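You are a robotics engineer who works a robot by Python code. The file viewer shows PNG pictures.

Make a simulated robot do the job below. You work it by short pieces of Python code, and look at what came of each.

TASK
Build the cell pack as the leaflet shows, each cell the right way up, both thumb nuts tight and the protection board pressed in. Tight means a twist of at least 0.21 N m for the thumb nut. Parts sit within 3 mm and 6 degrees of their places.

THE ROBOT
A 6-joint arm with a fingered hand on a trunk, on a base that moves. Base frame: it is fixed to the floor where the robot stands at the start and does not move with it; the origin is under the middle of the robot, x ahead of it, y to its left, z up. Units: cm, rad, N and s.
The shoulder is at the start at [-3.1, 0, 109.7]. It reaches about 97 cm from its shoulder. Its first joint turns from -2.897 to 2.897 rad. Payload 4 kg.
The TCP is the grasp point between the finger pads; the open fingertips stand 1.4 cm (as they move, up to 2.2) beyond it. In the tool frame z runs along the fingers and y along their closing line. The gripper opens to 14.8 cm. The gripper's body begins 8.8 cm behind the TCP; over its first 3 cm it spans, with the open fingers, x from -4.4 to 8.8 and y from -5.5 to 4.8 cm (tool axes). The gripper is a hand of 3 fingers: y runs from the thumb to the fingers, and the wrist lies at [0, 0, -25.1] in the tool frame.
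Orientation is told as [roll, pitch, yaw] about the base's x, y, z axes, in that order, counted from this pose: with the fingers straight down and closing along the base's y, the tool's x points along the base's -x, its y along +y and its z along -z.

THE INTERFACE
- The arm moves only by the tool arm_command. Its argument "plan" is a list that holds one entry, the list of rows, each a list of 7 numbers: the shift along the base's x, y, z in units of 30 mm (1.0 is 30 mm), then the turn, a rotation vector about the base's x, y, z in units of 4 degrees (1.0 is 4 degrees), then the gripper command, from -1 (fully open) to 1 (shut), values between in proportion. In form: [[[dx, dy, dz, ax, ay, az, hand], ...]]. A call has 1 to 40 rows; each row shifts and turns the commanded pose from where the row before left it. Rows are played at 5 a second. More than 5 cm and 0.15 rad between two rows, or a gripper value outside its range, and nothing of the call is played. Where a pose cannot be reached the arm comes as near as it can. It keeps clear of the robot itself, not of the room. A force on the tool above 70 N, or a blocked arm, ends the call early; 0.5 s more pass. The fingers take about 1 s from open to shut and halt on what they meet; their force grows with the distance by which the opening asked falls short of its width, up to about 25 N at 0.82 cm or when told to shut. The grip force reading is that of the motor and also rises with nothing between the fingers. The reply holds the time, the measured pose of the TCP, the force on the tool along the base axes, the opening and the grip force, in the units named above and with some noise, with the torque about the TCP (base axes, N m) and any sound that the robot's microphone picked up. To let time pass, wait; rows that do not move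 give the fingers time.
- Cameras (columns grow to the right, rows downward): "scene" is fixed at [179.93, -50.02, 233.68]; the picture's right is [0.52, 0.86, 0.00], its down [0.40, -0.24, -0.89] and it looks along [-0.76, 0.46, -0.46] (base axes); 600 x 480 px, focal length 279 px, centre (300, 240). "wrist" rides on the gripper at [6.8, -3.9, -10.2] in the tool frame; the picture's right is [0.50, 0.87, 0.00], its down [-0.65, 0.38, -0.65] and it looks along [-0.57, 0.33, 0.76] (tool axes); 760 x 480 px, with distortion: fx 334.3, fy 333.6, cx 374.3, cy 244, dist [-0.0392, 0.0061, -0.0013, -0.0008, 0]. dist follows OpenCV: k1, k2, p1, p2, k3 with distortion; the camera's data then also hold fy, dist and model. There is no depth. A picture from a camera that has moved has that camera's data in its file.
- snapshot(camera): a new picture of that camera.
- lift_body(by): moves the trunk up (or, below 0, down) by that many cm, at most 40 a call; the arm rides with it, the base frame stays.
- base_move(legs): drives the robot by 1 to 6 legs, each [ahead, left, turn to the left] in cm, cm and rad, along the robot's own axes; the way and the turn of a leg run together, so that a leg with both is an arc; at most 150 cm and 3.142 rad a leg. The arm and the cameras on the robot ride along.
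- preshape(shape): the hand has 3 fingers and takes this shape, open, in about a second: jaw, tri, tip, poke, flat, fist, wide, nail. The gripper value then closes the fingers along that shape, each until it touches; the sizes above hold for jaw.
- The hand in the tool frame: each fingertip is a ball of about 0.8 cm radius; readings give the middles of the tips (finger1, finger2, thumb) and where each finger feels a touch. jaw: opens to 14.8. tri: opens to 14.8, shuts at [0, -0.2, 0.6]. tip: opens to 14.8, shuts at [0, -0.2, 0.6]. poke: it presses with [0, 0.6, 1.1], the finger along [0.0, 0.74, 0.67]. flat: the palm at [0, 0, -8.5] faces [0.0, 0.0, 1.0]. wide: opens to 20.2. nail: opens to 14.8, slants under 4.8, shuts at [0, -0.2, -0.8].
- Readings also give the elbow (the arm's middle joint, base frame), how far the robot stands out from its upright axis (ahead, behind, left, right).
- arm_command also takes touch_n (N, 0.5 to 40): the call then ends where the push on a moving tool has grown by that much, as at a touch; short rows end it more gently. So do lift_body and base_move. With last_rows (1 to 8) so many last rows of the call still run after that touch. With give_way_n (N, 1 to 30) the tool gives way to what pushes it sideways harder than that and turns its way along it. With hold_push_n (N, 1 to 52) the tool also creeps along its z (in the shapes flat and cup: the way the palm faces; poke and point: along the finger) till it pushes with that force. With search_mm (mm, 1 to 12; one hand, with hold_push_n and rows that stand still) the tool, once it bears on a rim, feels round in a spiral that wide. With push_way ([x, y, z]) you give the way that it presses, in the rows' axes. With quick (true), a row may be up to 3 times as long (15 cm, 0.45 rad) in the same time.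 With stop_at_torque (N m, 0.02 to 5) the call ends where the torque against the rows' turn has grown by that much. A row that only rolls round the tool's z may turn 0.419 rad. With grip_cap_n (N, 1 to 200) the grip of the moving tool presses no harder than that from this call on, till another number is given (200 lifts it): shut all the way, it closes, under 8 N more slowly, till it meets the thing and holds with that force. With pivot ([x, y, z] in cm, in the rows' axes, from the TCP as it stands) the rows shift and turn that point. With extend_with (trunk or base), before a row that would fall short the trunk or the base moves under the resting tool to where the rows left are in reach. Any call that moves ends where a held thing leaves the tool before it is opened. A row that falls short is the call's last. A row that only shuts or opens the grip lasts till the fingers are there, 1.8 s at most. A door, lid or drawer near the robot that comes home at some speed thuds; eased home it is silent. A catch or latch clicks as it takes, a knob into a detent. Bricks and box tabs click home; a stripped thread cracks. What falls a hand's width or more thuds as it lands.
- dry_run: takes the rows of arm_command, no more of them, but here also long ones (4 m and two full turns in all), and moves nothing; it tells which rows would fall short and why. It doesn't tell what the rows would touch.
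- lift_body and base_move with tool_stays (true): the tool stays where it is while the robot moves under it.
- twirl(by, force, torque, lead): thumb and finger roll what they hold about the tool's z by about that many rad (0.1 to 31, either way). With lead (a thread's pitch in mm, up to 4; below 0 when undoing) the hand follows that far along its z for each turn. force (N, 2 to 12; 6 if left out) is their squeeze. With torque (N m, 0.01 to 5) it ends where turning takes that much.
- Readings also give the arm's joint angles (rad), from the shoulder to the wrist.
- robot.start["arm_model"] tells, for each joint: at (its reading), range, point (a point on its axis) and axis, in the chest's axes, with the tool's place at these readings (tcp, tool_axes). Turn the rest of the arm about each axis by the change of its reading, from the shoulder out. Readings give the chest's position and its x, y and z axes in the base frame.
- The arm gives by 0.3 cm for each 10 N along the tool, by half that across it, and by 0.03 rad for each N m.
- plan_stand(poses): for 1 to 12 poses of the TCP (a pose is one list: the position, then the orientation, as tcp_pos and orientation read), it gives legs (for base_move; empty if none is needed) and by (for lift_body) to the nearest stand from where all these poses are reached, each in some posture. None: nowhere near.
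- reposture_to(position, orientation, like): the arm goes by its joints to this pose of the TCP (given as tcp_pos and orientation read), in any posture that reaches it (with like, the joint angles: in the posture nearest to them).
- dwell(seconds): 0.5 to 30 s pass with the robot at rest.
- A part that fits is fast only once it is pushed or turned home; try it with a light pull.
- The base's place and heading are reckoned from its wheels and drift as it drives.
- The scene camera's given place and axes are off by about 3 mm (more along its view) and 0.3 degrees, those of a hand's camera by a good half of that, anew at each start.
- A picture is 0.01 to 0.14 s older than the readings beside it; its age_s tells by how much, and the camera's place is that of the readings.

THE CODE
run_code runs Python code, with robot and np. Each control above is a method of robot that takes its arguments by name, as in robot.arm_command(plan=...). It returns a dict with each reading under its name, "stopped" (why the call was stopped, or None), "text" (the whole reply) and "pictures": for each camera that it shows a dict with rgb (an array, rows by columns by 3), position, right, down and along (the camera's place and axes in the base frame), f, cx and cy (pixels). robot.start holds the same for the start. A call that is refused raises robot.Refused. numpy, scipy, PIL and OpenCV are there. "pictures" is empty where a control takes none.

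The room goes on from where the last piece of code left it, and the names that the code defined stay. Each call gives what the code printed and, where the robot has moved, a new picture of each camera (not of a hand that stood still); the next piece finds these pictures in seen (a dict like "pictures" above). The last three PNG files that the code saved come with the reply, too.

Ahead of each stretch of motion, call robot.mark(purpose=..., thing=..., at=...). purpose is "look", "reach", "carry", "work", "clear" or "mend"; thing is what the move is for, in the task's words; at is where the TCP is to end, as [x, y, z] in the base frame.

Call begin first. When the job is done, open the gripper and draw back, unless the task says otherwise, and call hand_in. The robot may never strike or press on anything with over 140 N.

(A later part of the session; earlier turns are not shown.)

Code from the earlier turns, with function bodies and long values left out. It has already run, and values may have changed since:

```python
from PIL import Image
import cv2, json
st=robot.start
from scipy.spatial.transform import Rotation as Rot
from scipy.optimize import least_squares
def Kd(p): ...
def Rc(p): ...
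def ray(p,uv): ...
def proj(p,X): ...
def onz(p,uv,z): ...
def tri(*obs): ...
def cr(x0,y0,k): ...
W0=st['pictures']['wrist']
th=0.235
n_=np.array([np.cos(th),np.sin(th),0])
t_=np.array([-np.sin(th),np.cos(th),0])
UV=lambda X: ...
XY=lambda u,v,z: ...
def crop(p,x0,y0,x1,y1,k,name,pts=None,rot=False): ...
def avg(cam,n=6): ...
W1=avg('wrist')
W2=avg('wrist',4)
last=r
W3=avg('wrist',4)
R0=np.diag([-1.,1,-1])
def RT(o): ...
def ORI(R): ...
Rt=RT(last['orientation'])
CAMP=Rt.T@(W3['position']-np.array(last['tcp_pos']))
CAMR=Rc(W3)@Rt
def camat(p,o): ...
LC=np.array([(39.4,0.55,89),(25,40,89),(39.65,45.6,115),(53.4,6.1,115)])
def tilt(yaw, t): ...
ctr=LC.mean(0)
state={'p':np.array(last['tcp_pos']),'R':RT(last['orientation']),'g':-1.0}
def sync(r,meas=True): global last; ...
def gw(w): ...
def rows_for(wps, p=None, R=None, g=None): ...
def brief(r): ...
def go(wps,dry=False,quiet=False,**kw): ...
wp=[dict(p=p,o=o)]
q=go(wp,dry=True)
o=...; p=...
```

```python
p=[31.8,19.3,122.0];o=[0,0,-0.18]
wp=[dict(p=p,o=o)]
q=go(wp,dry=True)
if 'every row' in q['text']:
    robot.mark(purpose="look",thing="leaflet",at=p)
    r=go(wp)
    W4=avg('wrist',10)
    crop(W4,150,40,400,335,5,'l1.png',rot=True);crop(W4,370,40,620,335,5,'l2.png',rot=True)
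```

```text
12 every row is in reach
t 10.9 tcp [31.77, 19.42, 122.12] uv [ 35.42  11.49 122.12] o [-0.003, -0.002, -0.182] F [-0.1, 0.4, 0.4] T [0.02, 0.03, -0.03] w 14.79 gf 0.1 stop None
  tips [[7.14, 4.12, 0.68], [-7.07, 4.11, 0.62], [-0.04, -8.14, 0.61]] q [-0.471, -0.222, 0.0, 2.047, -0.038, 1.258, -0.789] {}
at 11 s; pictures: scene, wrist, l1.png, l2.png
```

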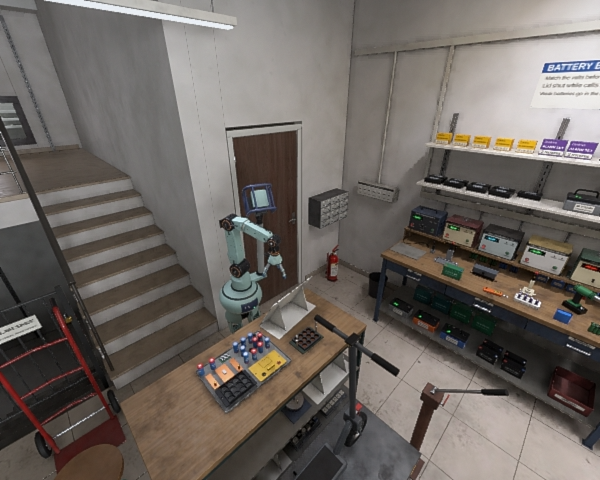

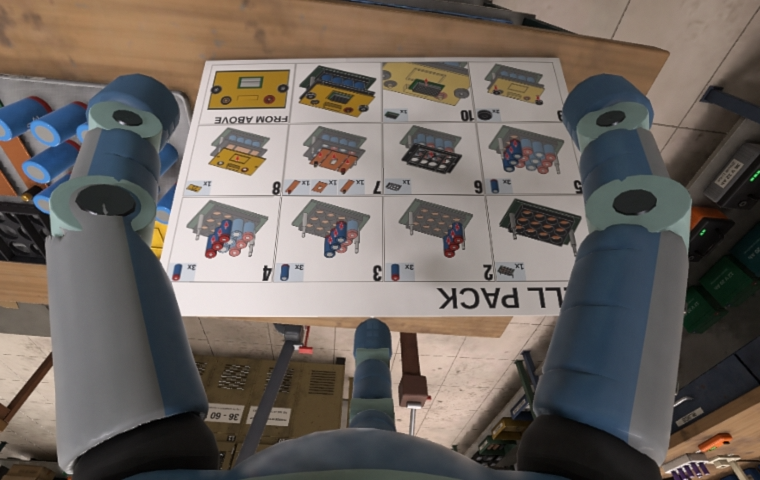

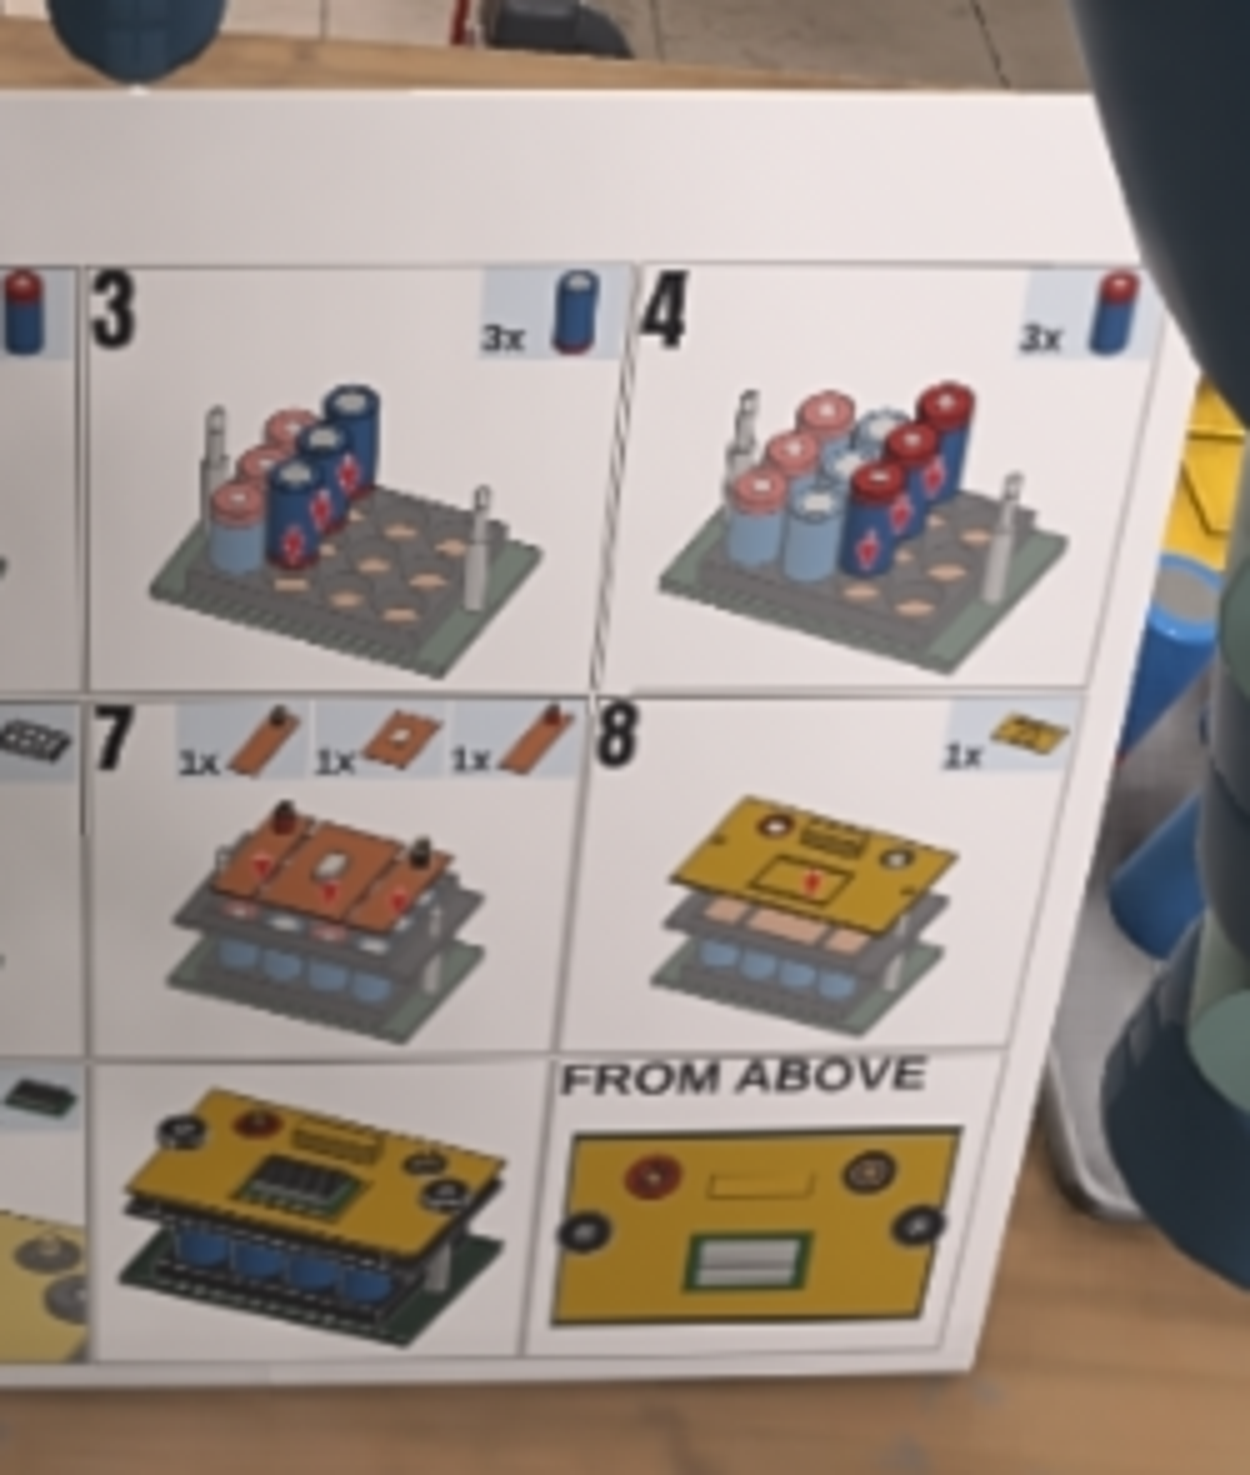

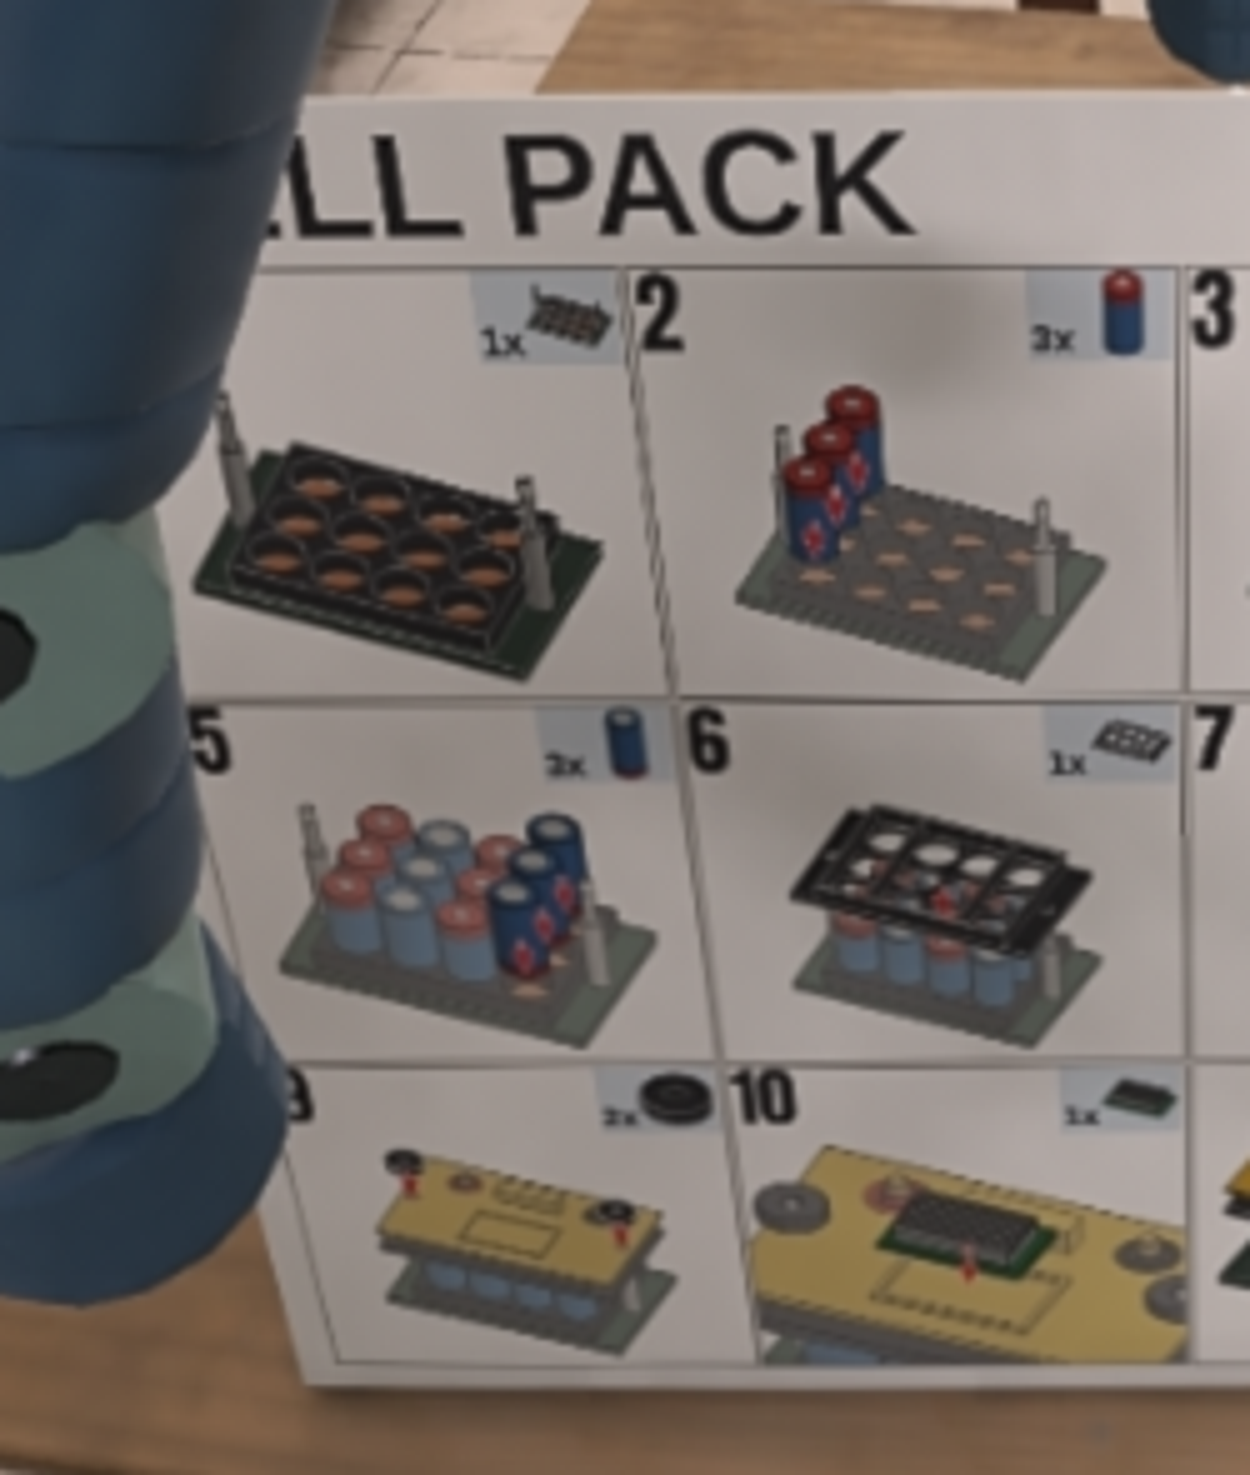

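```python
from scipy import ndimage as ndi
DEL=np.zeros(6)   # hand-eye correction in camera axes (cm, rad)
def fix(p,d=None):
    d=DEL if d is None else d
    if 'dist' not in p: return p
    q=dict(p);R=Rc(p);U,_,Vt=np.linalg.svd(R);R=U@Vt
    q['position']=np.array(p['position'])+R.T@d[:3];M=Rot.from_rotvec(d[3:]).as_matrix()@R
    q['right'],q['down'],q['along']=M;return q
def pj(p,X):
    X=np.asarray(X,float);Y=(X-p['position'])@Rc(p).T
    x=Y[...,0]/Y[...,2];y=Y[...,1]/Y[...,2];k1,k2,p1,p2,k3=p.get('dist',np.zeros(5));r2=x*x+y*y;f=1+k1*r2+k2*r2*r2
    return np.stack([p['f']*(x*f+2*p1*x*y+p2*(r2+2*x*x))+p['cx'],p.get('fy',p['f'])*(y*f+p1*(r2+2*y*y)+2*p2*x*y)+p['cy']],-1)
def W(u,v,z):
    u,v,z=np.broadcast_arrays(u,v,z);return u[...,None]*n_+v[...,None]*t_+z[...,None]*np.array([0,0,1.])
def samp(p,X):
    q=pj(p,X);return np.stack([ndi.map_coordinates(p['rgb'][...,c].astype(float),[q[...,1],q[...,0]],order=3,mode='constant') for c in range(3)],-1)
def top(p,z,u0,u1,v0,v1,k,name,circ=(),lines=(),gain=1,grid=True):
    p=fix(p);us=u1-(np.arange(int((u1-u0)*k))+.5)/k;vs=v1-(np.arange(int((v1-v0)*k))+.5)/k
    a=samp(p,W(us[:,None],vs[None,:],z));a=np.ascontiguousarray(np.clip(255*(np.clip(a,0,255)/255)**(1/gain),0,255).astype(np.uint8))
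    f=lambda u,v:(int(round(((v1-v)*k-.5)*16)),int(round(((u1-u)*k-.5)*16)))
    if grid:
        stp=1 if k>=30 else 2
        for u in range(int(np.ceil(u0/stp))*stp,int(u1)+1,stp):
            y=f(u,0)[1]//16;cv2.line(a,(0,y),(10,y),(255,255,0),1);cv2.putText(a,str(u),(12,y+4),0,.4,(255,255,0),1)
        for v in range(int(np.ceil(v0/stp))*stp,int(v1)+1,stp):
            x=f(0,v)[0]//16;cv2.line(a,(x,0),(x,10),(255,255,0),1);cv2.putText(a,str(v),(x-8,22),0,.4,(255,255,0),1)
    for u,v,rr in circ: cv2.circle(a,f(u,v),int(rr*k*16),(0,255,0),1,cv2.LINE_AA,4)
    for L in lines:
        for A,B in zip(L[:-1],L[1:]): cv2.line(a,f(*A[:2]),f(*B[:2]),(0,255,0),1,cv2.LINE_AA,4)
    Image.fromarray(a).save(name);return lambda x,y:(u1-(y+.5)/k,v1-(x+.5)/k)
def fitc(p,u,v,z,r,chan,sign,band=.35,it=3,fixr=False,arc=None):
    # edge of a level circle; sign=+1: channel falls outward
    p=fix(p);A=np.linspace(0,2*np.pi,72,endpoint=False) if arc is None else np.radians(np.linspace(*arc,48))
    for _ in range(it):
        rs=np.linspace(max(.03,r-band),r+band,41)
        I=samp(p,W(u+np.cos(A)[:,None]*rs,v+np.sin(A)[:,None]*rs,z))@np.array(chan,float)
        G=-sign*ndi.gaussian_filter1d(I,2,axis=1,order=1,mode='nearest');j=np.clip(G.argmax(1),1,39);i=np.arange(len(A))
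        a,b,c=G[i,j-1],G[i,j],G[i,j+1];re=rs[j]+(rs[1]-rs[0])*np.clip(.5*(a-c)/(a-2*b+c-1e-9),-1,1)
        ok=b>.3*np.percentile(b,75);P=np.c_[u+np.cos(A)*re,v+np.sin(A)*re][ok]
        s=least_squares(lambda x:np.hypot(P[:,0]-x[0],P[:,1]-x[1])-(r if fixr else x[2]),[u,v,r],loss='cauchy',f_scale=.03)
        u,v,r=s.x
    return u,v,r,float(np.median(abs(s.fun))),pj(p,W(u,v,z))
top(W3,95.8,40,80,-60,20,18,'a.png');top(W1,95.8,40,80,-60,20,18,'b.png')
```

```text
at 11 s; pictures: a.png, b.png
```

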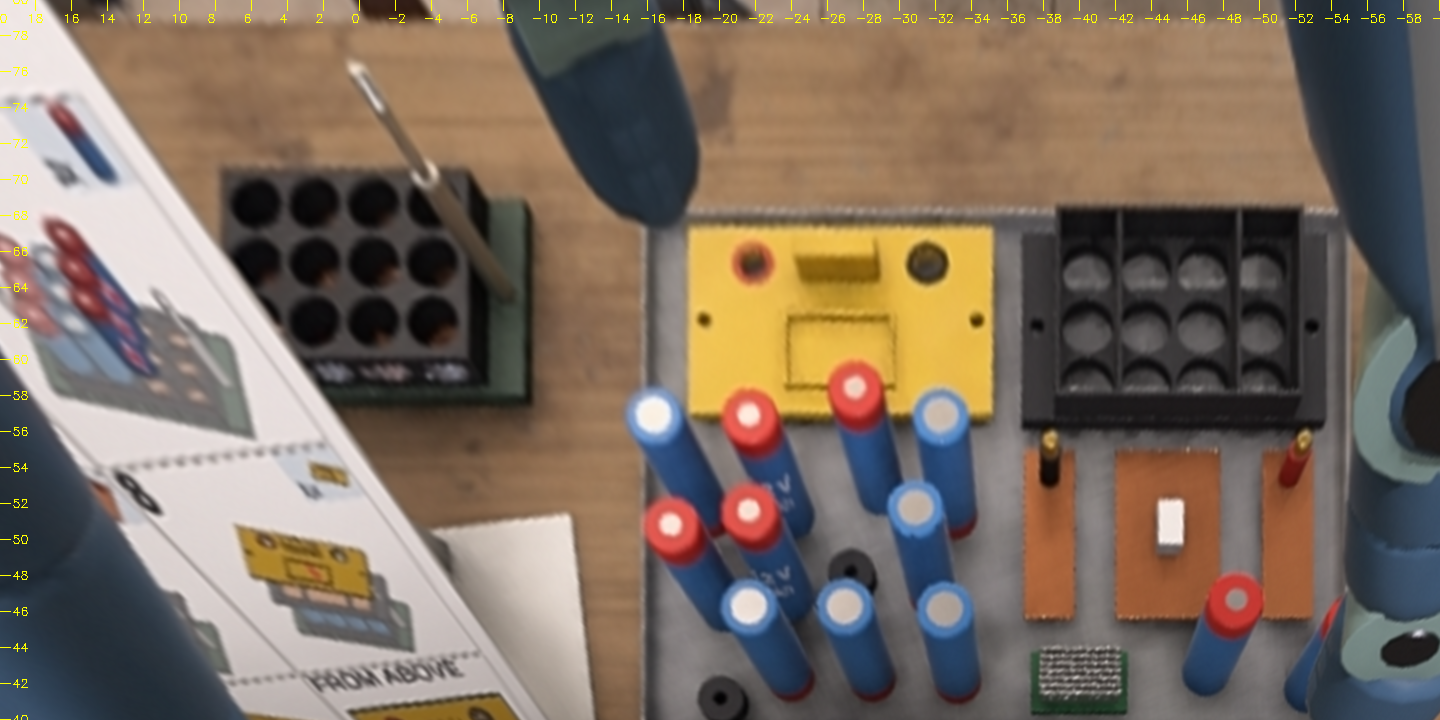

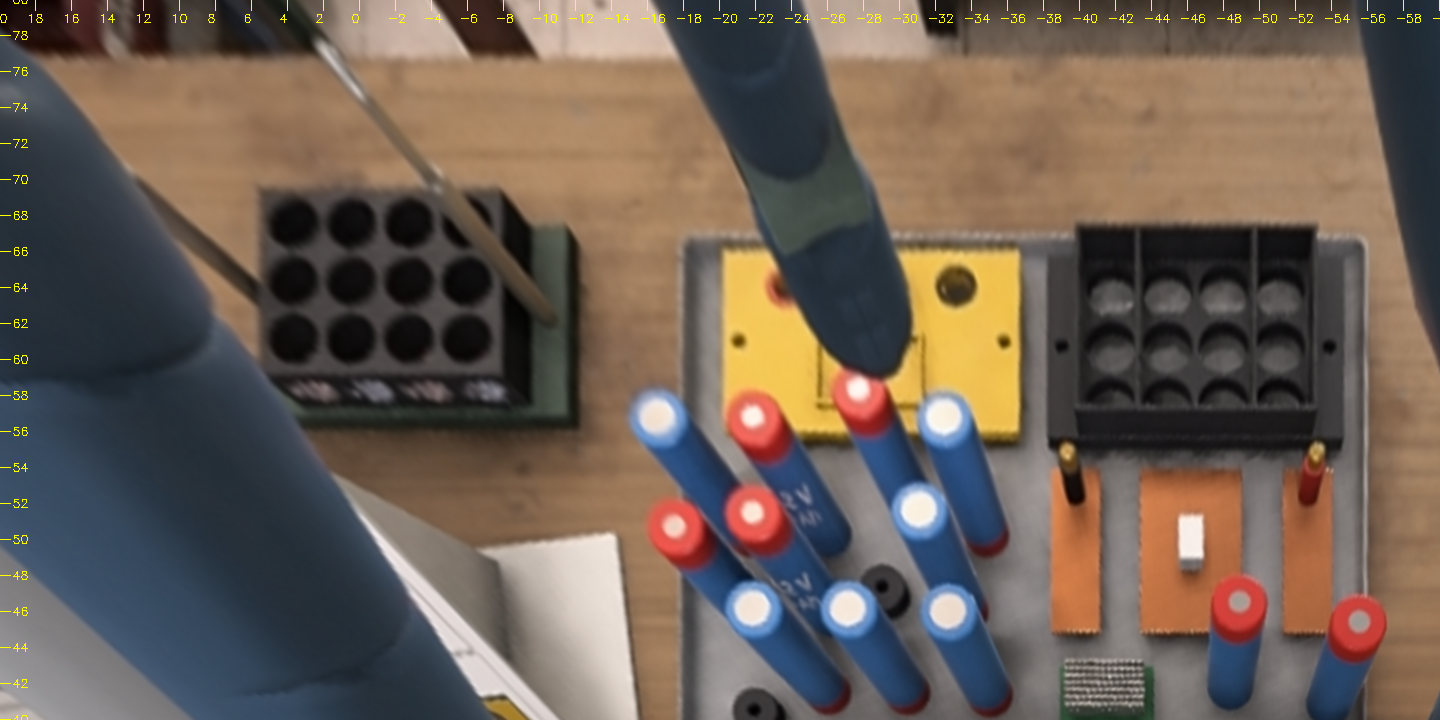

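```python
cells={'R1':(50.7,-17.5),'R2':(51.5,-21.8),'R3':(56.8,-21.8),'R4':(58.3,-27.6),'R5':(46.5,-48.8),'R6':(45.4,-55.4),'B1':(56.9,-16.4),'B2':(46.2,-21.7),'B3':(46.2,-27),'B4':(46.1,-32.6),'B5':(51.7,-31),'B6':(56.9,-32.3)}
def fitcell(p,k,z=95.8,uv=None):
    u,v=cells[k] if uv is None else uv
    if k[0]=='R': return fitc(p,u,v,z,.62,(-.0,.5,.5),1,band=.4,it=4)
    return fitc(p,u,v,z,1.0,(1,0,0),1,band=.4,it=4)
for k in cells:
    print(k,*[np.array(fitcell(p,k)[:4]) for p in (W0,W1,W2,W3)])
for k in ('B2','B3','B4','B5'):
    u,v=fitcell(W1,k)[:2];print(k,'outer',np.array(fitc(W1,u,v,95.8,1.5,(0,0,1),1,band=.3)[:4]))
for k in ('R5','R6'):
    u,v=fitcell(W1,k)[:2];print(k,'outer',np.array(fitc(W1,u,v,95.8,1.5,(1,-1,0),1,band=.3,arc=(-90,90))[:4]))
top(W4,95.8,38,64,-40,-10,30,'a.png')
crop(W3,30,50,230,300,5,'b.png')
```

```text
R1 [ 50.5  -17.16   0.64   0.02] [ 50.76 -17.46   0.62   0.01] [ 50.68 -17.49   0.62   0.01] [ 50.86 -17.26   0.6    0.01]
R2 [ 51.25 -21.54   0.62   0.01] [ 51.54 -21.8    0.59   0.02] [ 51.47 -21.85   0.6    0.02] [ 51.66 -21.6    0.6    0.01]
R3 [ 56.61 -21.53   0.62   0.01] [ 56.85 -21.81   0.6    0.01] [ 56.8  -21.84   0.61   0.01] [ 56.95 -21.61   0.62   0.01]
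R4 [ 58.25 -27.58   0.37   0.03] [ 58.41 -27.7    0.64   0.02] [ 58.35 -27.73   0.61   0.01] [ 58.48 -27.5    0.61   0.01]
R5 [ 46.18 -48.66   0.61   0.01] [ 46.57 -48.87   0.6    0.01] [ 46.53 -49.02   0.61   0.01] [ 46.69 -48.7    0.61   0.01]
R6 [ 45.05 -55.32   0.61   0.01] [ 45.47 -55.52   0.61   0.01] [ 45.45 -55.71   0.6    0.01] [ 45.67 -55.37   0.73   0.03]
B1 [ 56.61 -16.19   1.02   0.03] [ 56.84 -16.51   1.     0.01] [ 56.83 -16.52   0.99   0.02] [ 56.96 -16.32   1.     0.01]
B2 [ 45.9  -21.52   1.01   0.02] [ 46.22 -21.79   0.99   0.01] [ 46.13 -21.85   1.     0.01] [ 46.32 -21.61   0.99   0.01]
B3 [ 45.87 -26.86   1.     0.01] [ 46.21 -27.1    0.99   0.01] [ 46.13 -27.18   0.99   0.01] [ 46.32 -26.92   0.99   0.01]
B4 [ 45.72 -32.44   1.     0.01] [ 46.06 -32.67   0.99   0.01] [ 46.   -32.77   0.99   0.01] [ 46.16 -32.5    0.99   0.01]
B5 [ 51.37 -30.8    1.     0.01] [ 51.71 -31.06   1.     0.01] [ 51.65 -31.13   1.     0.01] [ 51.81 -30.87   0.98   0.01]
B6 [ 56.51 -32.21   0.99   0.02] [ 56.84 -32.44   0.99   0.01] [ 56.82 -32.51   1.     0.01] [ 56.94 -32.28   0.98   0.01]
B2 outer [ 46.14 -21.87   1.55   0.03]
B3 outer [ 46.14 -27.17   1.56   0.02]
B4 outer [ 45.99 -32.74   1.56   0.02]
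B5 outer [ 51.61 -31.1    1.55   0.03]
R5 outer [ 46.51 -48.85   1.52   0.01]
R6 outer [ 45.4  -55.49   1.54   0.01]
at 11 s; pictures: a.png, b.png
```

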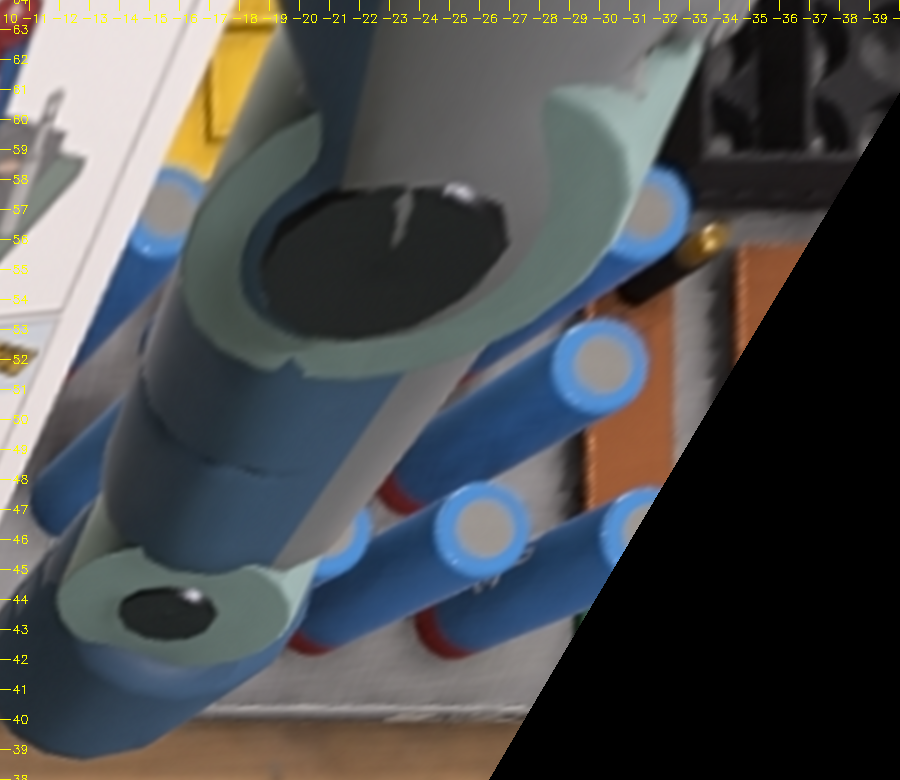

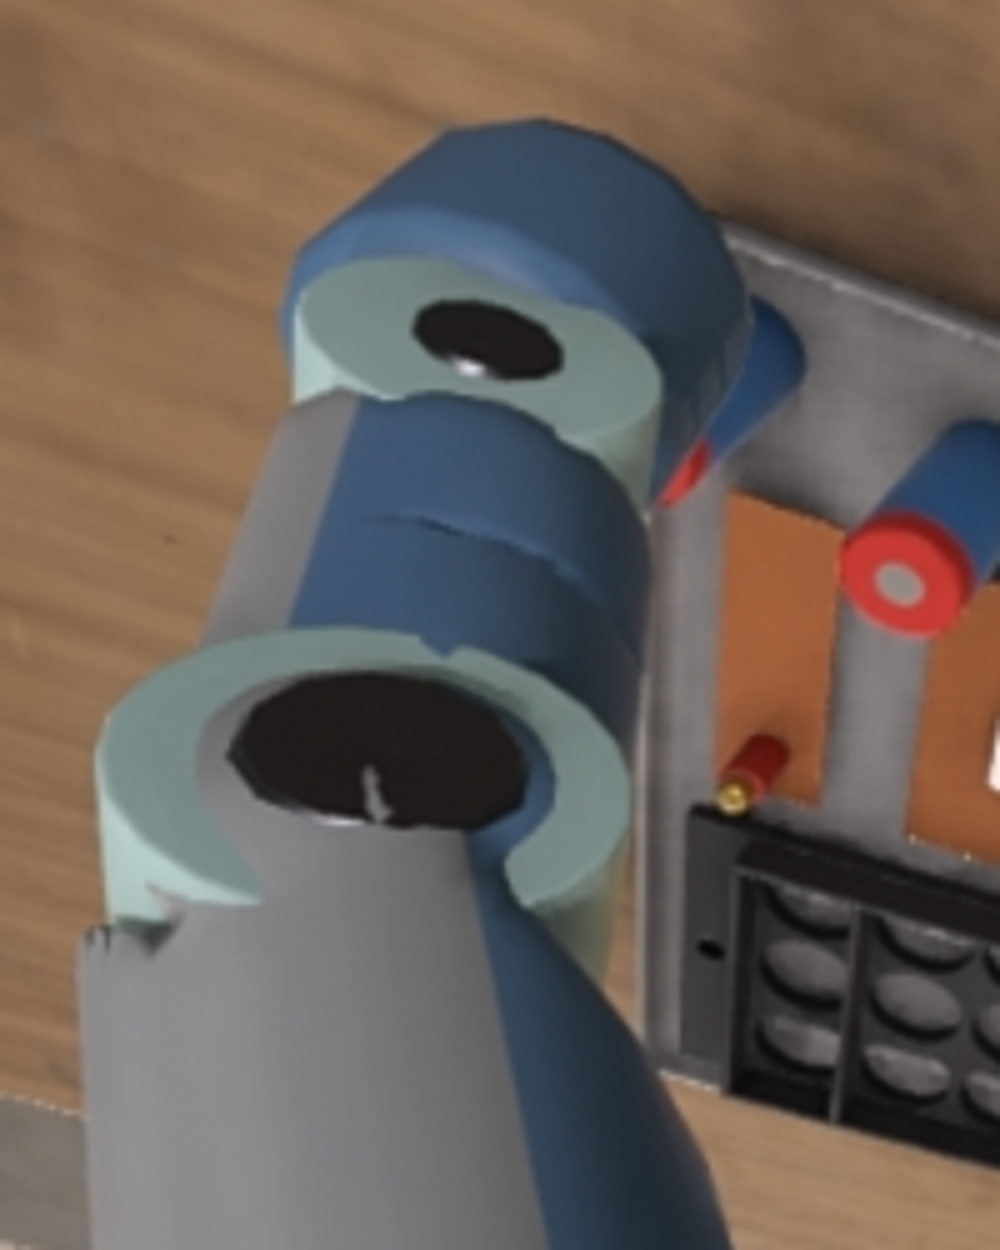

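```python
for k in cells:
    if k!='R6': cells[k]=tuple(fitcell(W3,k,95.2,UV(onz(W3,fitcell(W3,k)[4],95.2))[:2])[:2])
cells['R6']=(cells['R5'][0]-1.1,cells['R5'][1]-6.75)
left=set(cells)
def clear(k,psi,r=3.0,among=None):
    c=np.array(cells[k]);d=9
    for a in (30,150,270):
        f=c+r*np.array([np.cos(np.radians(psi+a)),np.sin(np.radians(psi+a))])
        for j in (left if among is None else among):
            if j!=k: d=min(d,np.linalg.norm(f-cells[j])-1.6-1.05)
    return d
print('      ',np.arange(-60,61,15))
for k in cells: print(k,np.array(cells[k]),np.array([clear(k,a) for a in range(-60,61,15)]))
def O(psi): return [0,0,th+np.radians(psi)]
def P(u,v,z): return XY(u,v,z)
def path(pts,o=None,R=None,g=None,vmax=4.2,rad=6.,acc=1.3,v0=0.,v1=0.,rspan=(0,1),gspan=(0,1),p0=None,Rs=None,gs=None):
    # rounded polyline -> list of one-row waypoints with eased speed
    p0=state['p'] if p0 is None else p0;Ra=state['R'] if Rs is None else Rs;g0=state['g'] if gs is None else gs
    Q=[np.array(p0,float)]+[np.array(x,float) for x in pts];D=[Q[0]]
    rads=rad if hasattr(rad,'__len__') else [rad]*len(Q)
    for i in range(1,len(Q)-1):
        a,b,c=Q[i-1:i+2];la,lc=np.linalg.norm(a-b),np.linalg.norm(c-b)
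        ra=min(rads[i-1],la*(.5 if i>1 else 1));rc=min(rads[i-1],lc*(.5 if i<len(Q)-2 else 1))
        A=b+(a-b)/la*ra;C=b+(c-b)/lc*rc
        D+=[(1-t)**2*A+2*t*(1-t)*b+t*t*C for t in np.linspace(0,1,15)]
    D=np.array(D+[Q[-1]]);s=np.r_[0,np.cumsum(np.linalg.norm(np.diff(D,axis=0),axis=1)+1e-9)];L=s[-1]
    Rb=R if R is not None else (RT(o) if o is not None else Ra);rv=Rot.from_matrix(Rb@Ra.T).as_rotvec();g1=g0 if g is None else g
    for n in range(1,41):
        i=np.arange(n);v=np.minimum(vmax,np.minimum(v0+acc*(i+.7),v1+acc*(n-1-i+.6)))
        if v.sum()<L: continue
        f=np.cumsum(v)/v.sum();fr=np.clip((f-rspan[0])/(rspan[1]-rspan[0]),0,1)
        if np.diff(np.r_[0,fr]).max()*np.linalg.norm(rv)<=.145: break
    else: raise Exception('too long')
    fg=np.clip((f-gspan[0])/(gspan[1]-gspan[0]),0,1)
    return [dict(p=np.array([np.interp(f[j]*L,s,D[:,c]) for c in range(3)]),R=Rot.from_rotvec(rv*fr[j]).as_matrix()@Ra,g=g0+(g1-g0)*fg[j],n=1) for j in range(n)]
```

```text
[-60 -45 -30 -15   0  15  30  45  60]
R1 [ 51.35 -16.95] [ 0.76  0.73  0.28 -0.46 -1.03 -1.14 -0.71 -0.01  0.76]
R2 [ 52.16 -21.36] [-1.03 -1.14 -0.71 -0.05  0.51 -0.01 -0.23 -0.46 -1.03]
R3 [ 57.53 -21.36] [-0.28 -0.05  0.51  1.22  0.5  -0.05 -0.27 -0.06 -0.28]
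R4 [ 59.09 -27.35] [ 0.72  0.13 -0.4  -0.55 -0.23  0.4   1.15  1.22  0.72]
R5 [ 47.11 -48.88] [2.81 2.09 1.52 1.22 1.26 1.63 2.25 2.99 2.81]
R6 [ 46.01 -55.63] [1.26 1.63 2.25 2.99 2.81 2.09 1.52 1.22 1.26]
B1 [ 57.54 -15.99] [ 0.99  1.23  0.5  -0.06 -0.28 -0.05  0.51  0.65  0.99]
B2 [ 46.74 -21.36] [ 0.54 -0.01 -0.23 -0.03 -0.25 -0.03  0.53  1.26  0.54]
B3 [ 46.74 -26.76] [-0.25 -0.03  0.53  0.18  0.02  0.27  0.53 -0.03 -0.25]
B4 [ 46.57 -32.42] [0.02 0.27 0.55 0.32 0.5  1.   0.69 0.18 0.02]
B5 [ 52.31 -30.77] [-0.04 -0.25 -0.03  0.54  1.25  1.09  0.55  0.32 -0.04]
B6 [ 57.52 -32.2 ] [-0.23  0.4   1.15  0.51 -0.04 -0.25 -0.4  -0.55 -0.23]
at 11 s; pictures: none, as the robot has not moved
```

```python
u,v=cells['R4']
wp=path([P(46,-20,121),P(u,v,109),P(u,v,102)],o=O(30),g=gw(4.6),rad=10,rspan=(0,.9),gspan=(0,.7))
q=go(wp,dry=True)
if 'every row' in q['text']:
    robot.mark(purpose="reach",thing="cell, plus up",at=list(P(u,v,94.9+.6)))
    r=go(wp)
    W5=avg('wrist',6)
    crop(W5,130,0,630,400,3,'a.png')
    top(W5,95.2,44,68,-40,-10,30,'b.png',circ=[(*cells[k],1.6) for k in cells])
```

```text
17 every row is in reach
t 14.7 tcp [63.85, -13.17, 101.96] uv [ 59.03 -27.68 101.96] o [0.001, 0.006, 0.755] F [0.4, -0.4, -0.6] T [0.04, -0.02, -0.01] w 4.54 gf 0.0 stop None
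  tips [[2.53, 1.51, 0.6], [-2.72, 1.49, 0.62], [0.03, -3.1, 0.65]] q [0.38, 0.723, 0.0, 1.292, 0.026, 1.068, -2.601] {}
at 15 s; pictures: scene, wrist, a.png, b.png
```

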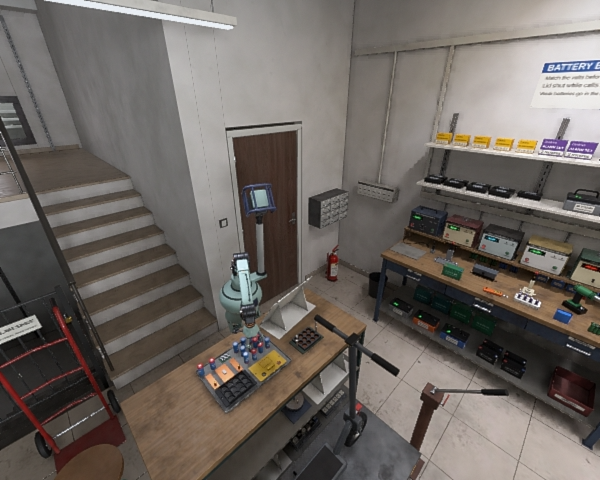

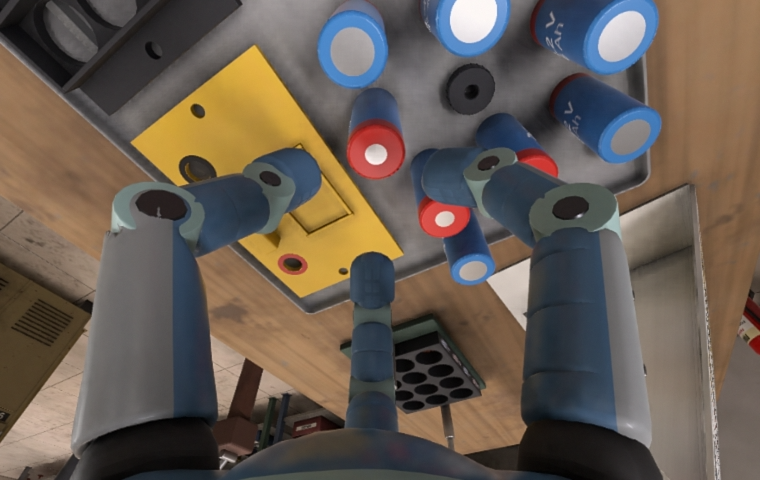

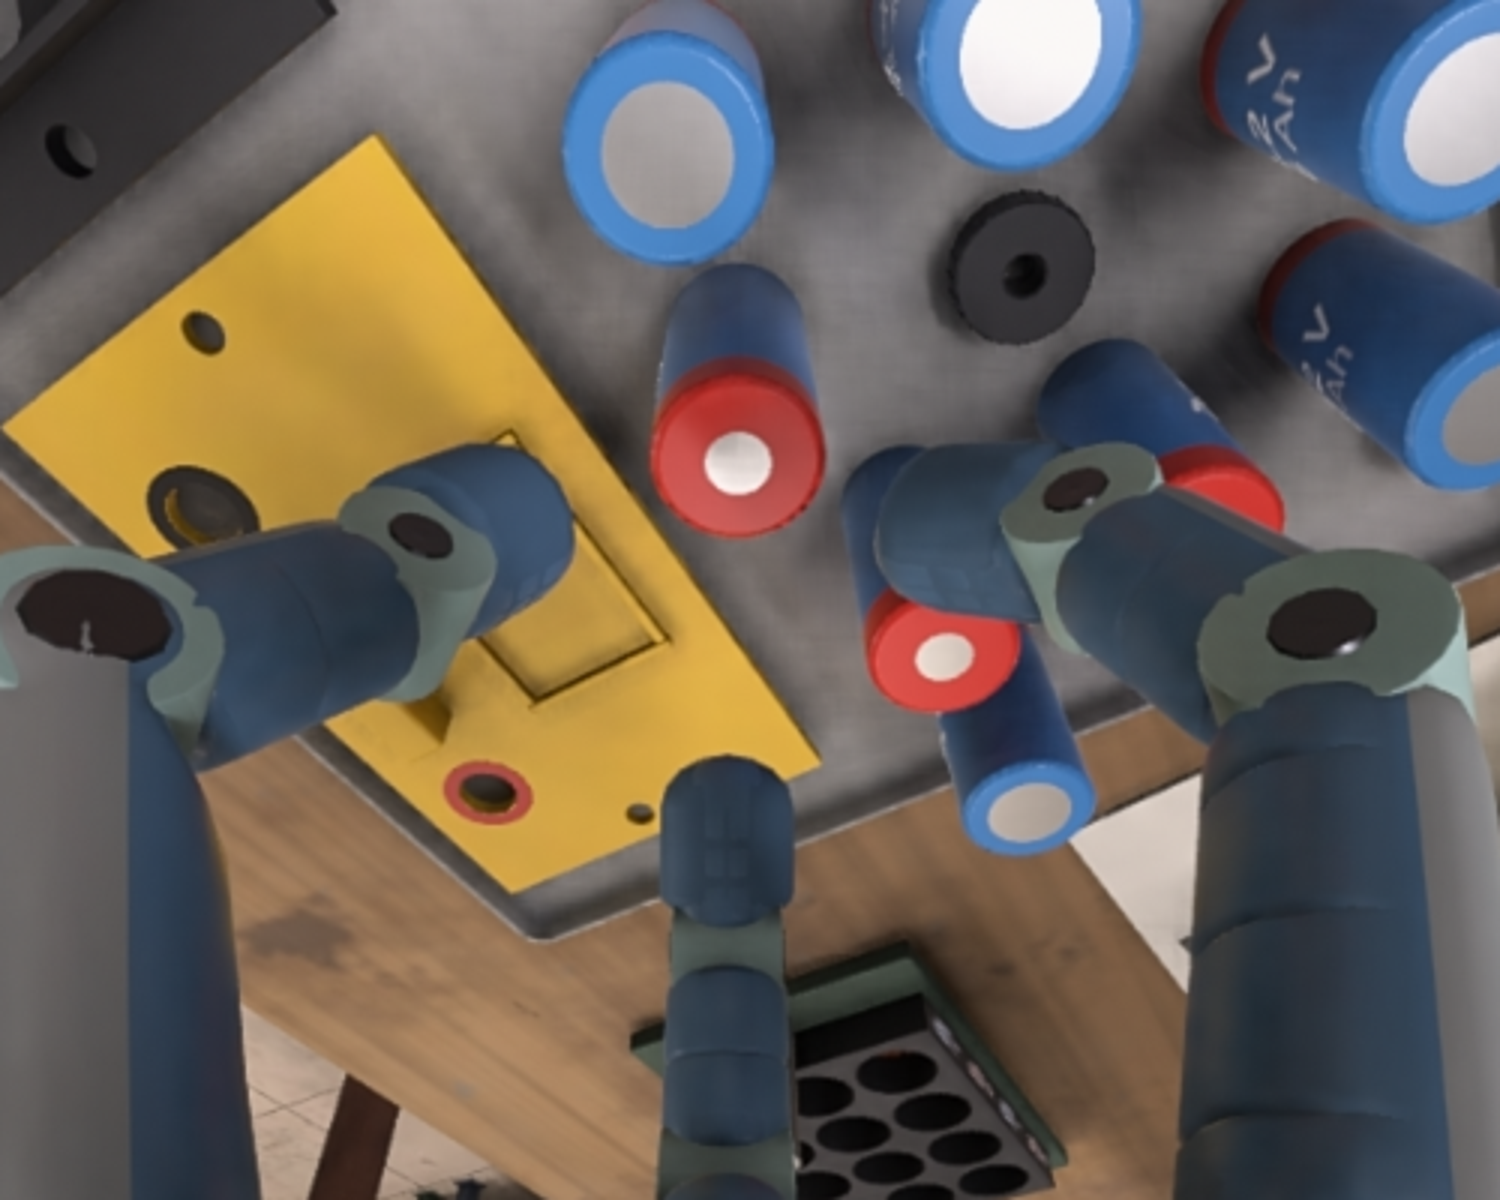

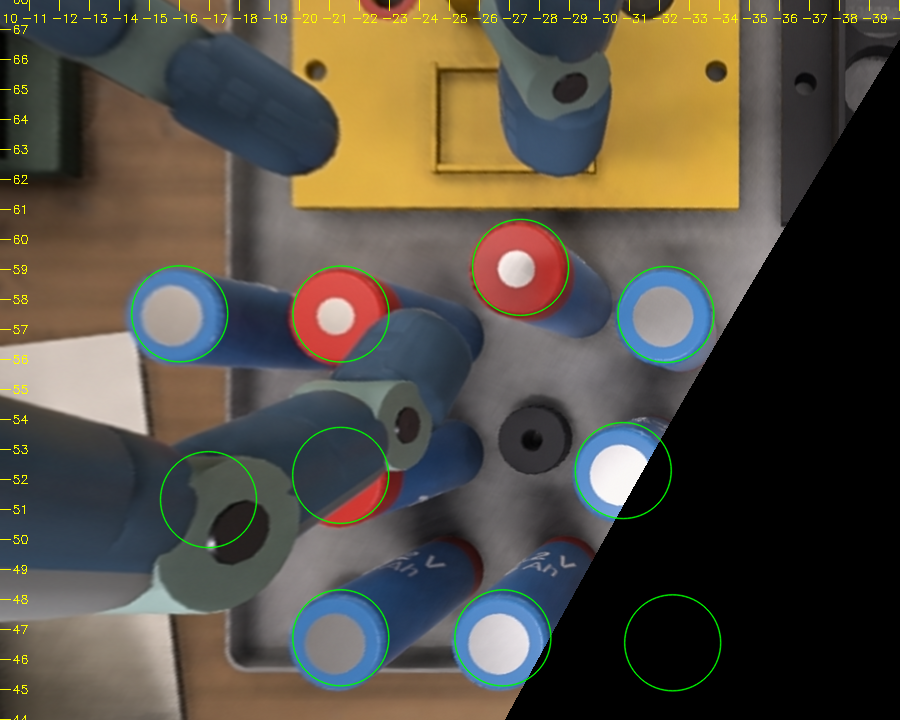

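```python
def tcp_of(p):
    R=Rc(p).T@CAMR;U,_,Vt=np.linalg.svd(R);R=U@Vt;return np.array(p['position'])-R@CAMP,R
q=robot.snapshot(camera='wrist');print([k for k in q],q['text'][:400])
# nominal mount from many snapshots
a=[];b=[]
if 'tcp_pos' in q:
  for i in range(10):
    q=robot.snapshot(camera='wrist');c=q['pictures']['wrist'];R=RT(q['orientation'])
    a.append(R.T@(c['position']-np.array(q['tcp_pos'])));b.append(Rc(c)@R);print(q['tcp_pos'],q['orientation'],c['position'],a[-1])
print(UV(tcp_of(W5)[0]),ORI(tcp_of(W5)[1])*100,UV(state['p']),ORI(state['R'])*100)
top(W5,88.9,60,78,-34,-10,40,'a.png');top(W3,88.9,60,78,-34,-10,40,'b.png')
```

```text
['stopped', 'text', 'taken', 'pictures'] taken
[ 58.85 -27.64 102.23] [ 0.29  0.36 75.79] [ 59.09 -27.35 102.  ] [ 0.    0.   75.86]
at 15 s; pictures: a.png, b.png
```

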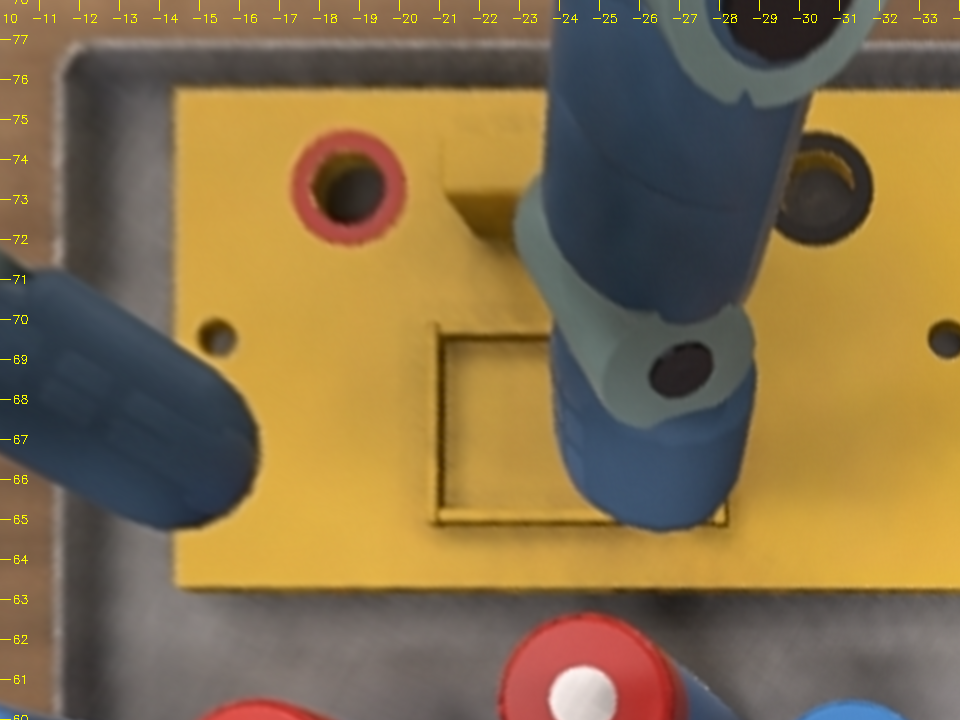

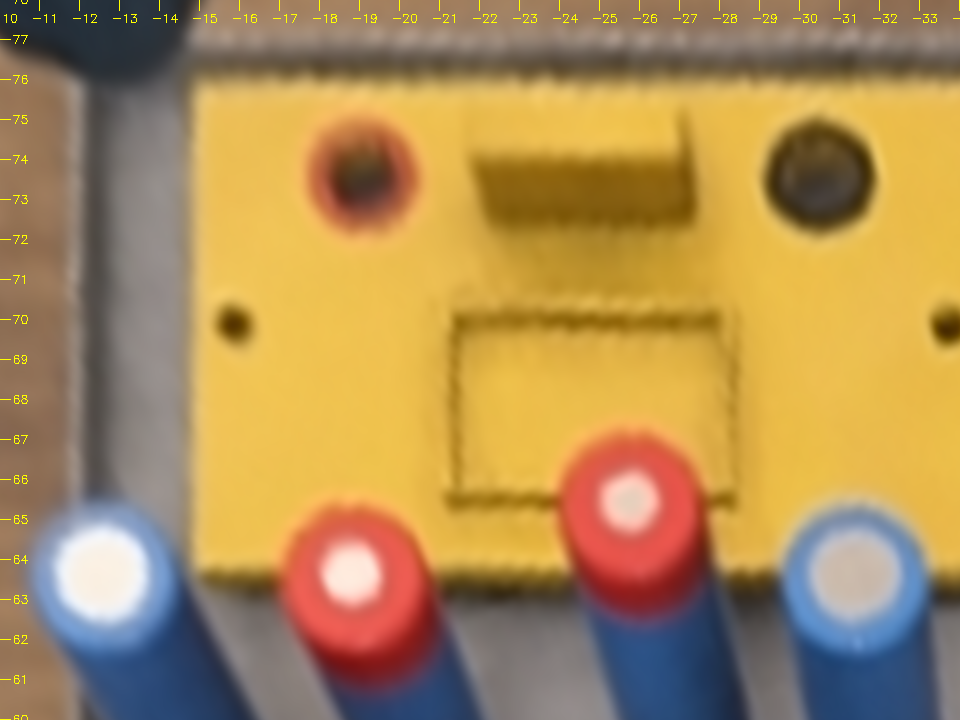

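```python
ps=[robot.snapshot(camera='wrist')['pictures']['wrist'] for i in range(8)]
for c in ps: print(c['position'],c['along']*100,c['right']*100,fitcell(c,'R4',95.2)[4],np.array(fitcell(c,'R4',95.2)[:2]))
for rr in (st,r):
    c=rr['pictures']['wrist'];R=RT(rr['orientation']);print(R.T@(c['position']-np.array(rr['tcp_pos'])),(Rc(c)@R).ravel()*100,c['position'])
print(W5['position'])
```

```text
[ 61.53 -20.63 112.35] [ 18.41  62.53 -75.84] [-95.77  28.77   0.46] [375.58 154.16] [ 59.03 -27.22]
[ 61.53 -20.63 112.35] [ 18.41  62.53 -75.84] [-95.77  28.77   0.46] [375.58 154.16] [ 59.03 -27.22]
[ 61.53 -20.63 112.35] [ 18.41  62.53 -75.84] [-95.77  28.77   0.46] [375.58 154.16] [ 59.03 -27.22]
[ 61.53 -20.63 112.35] [ 18.41  62.53 -75.84] [-95.77  28.77   0.46] [375.58 154.16] [ 59.03 -27.22]
[ 61.53 -20.63 112.35] [ 18.41  62.53 -75.84] [-95.77  28.77   0.46] [375.58 154.16] [ 59.03 -27.22]
[ 61.53 -20.63 112.35] [ 18.41  62.53 -75.84] [-95.77  28.77   0.46] [375.58 154.16] [ 59.03 -27.22]
[ 61.53 -20.63 112.35] [ 18.41  62.53 -75.84] [-95.77  28.77   0.46] [375.58 154.16] [ 59.03 -27.22]
[ 61.53 -20.63 112.35] [ 18.41  62.53 -75.84] [-95.77  28.77   0.46] [375.58 154.16] [ 59.03 -27.22]
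[  6.79  -3.82 -10.31] [ 50.2   86.48  -0.13 -65.4   37.87 -65.49 -56.59  32.96  75.57] [ 18.23 -36.72 127.61]
Traceback (most recent call last):
  File "code23", line 5, in <module>
    c=rr['pictures']['wrist'];R=RT(rr['orientation']);print(R.T@(c['position']-np.array(rr['tcp_pos'])),(Rc(c)@R).ravel()*100,c['position'])
      ~~~~~~~~~~~~~~^^^^^^^^^
KeyError: 'wrist'
at 15 s; pictures: none, as the robot has not moved
```

```python
np.set_printoptions(precision=3)
def snap(cam='wrist'): return robot.snapshot(camera=cam)['pictures'][cam]
for i in range(3):
    q=robot.dwell(seconds=.5);c=snap();R=RT(q['orientation'])
    print(q['clock'],q['tcp_pos'],q['orientation'],c['position'],c['along'],R.T@(c['position']-np.array(q['tcp_pos'])),fitcell(c,'R4',95.2)[4],q['chest position'],q['joint angles'],q['fingertips'],q['ft_force'])
print(state['p'])
```

```text
15.2 [63.85, -13.19, 101.93] [0.001, 0.006, 0.755] [ 61.52 -20.64 112.32] [ 0.184  0.625 -0.758] [  6.864  -3.819 -10.353] [375.653 154.799] [1.76, 2.23, 117.03] [0.382, 0.723, 0.0, 1.292, 0.026, 1.066, -2.601] [[2.53, 1.51, 0.6], [-2.72, 1.49, 0.62], [0.03, -3.1, 0.65]] [-1.1, 0.7, 0.1]
15.7 [63.85, -13.19, 101.94] [0.001, 0.006, 0.755] [ 61.52 -20.64 112.32] [ 0.184  0.625 -0.758] [  6.864  -3.819 -10.343] [375.656 154.706] [1.76, 2.23, 117.03] [0.382, 0.723, 0.0, 1.292, 0.026, 1.066, -2.601] [[2.53, 1.51, 0.6], [-2.72, 1.49, 0.62], [0.03, -3.1, 0.65]] [-0.3, 0.1, 0.5]
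16.2 [63.85, -13.19, 101.94] [0.001, 0.006, 0.755] [ 61.52 -20.64 112.32] [ 0.184  0.625 -0.758] [  6.864  -3.819 -10.343] [375.632 154.752] [1.76, 2.23, 117.03] [0.382, 0.723, 0.0, 1.292, 0.026, 1.066, -2.601] [[2.53, 1.51, 0.6], [-2.72, 1.49, 0.62], [0.03, -3.1, 0.65]] [-0.6, -0.3, 0.3]
[ 63.832 -12.842 102.   ]
at 16 s; pictures: scene, wrist
```

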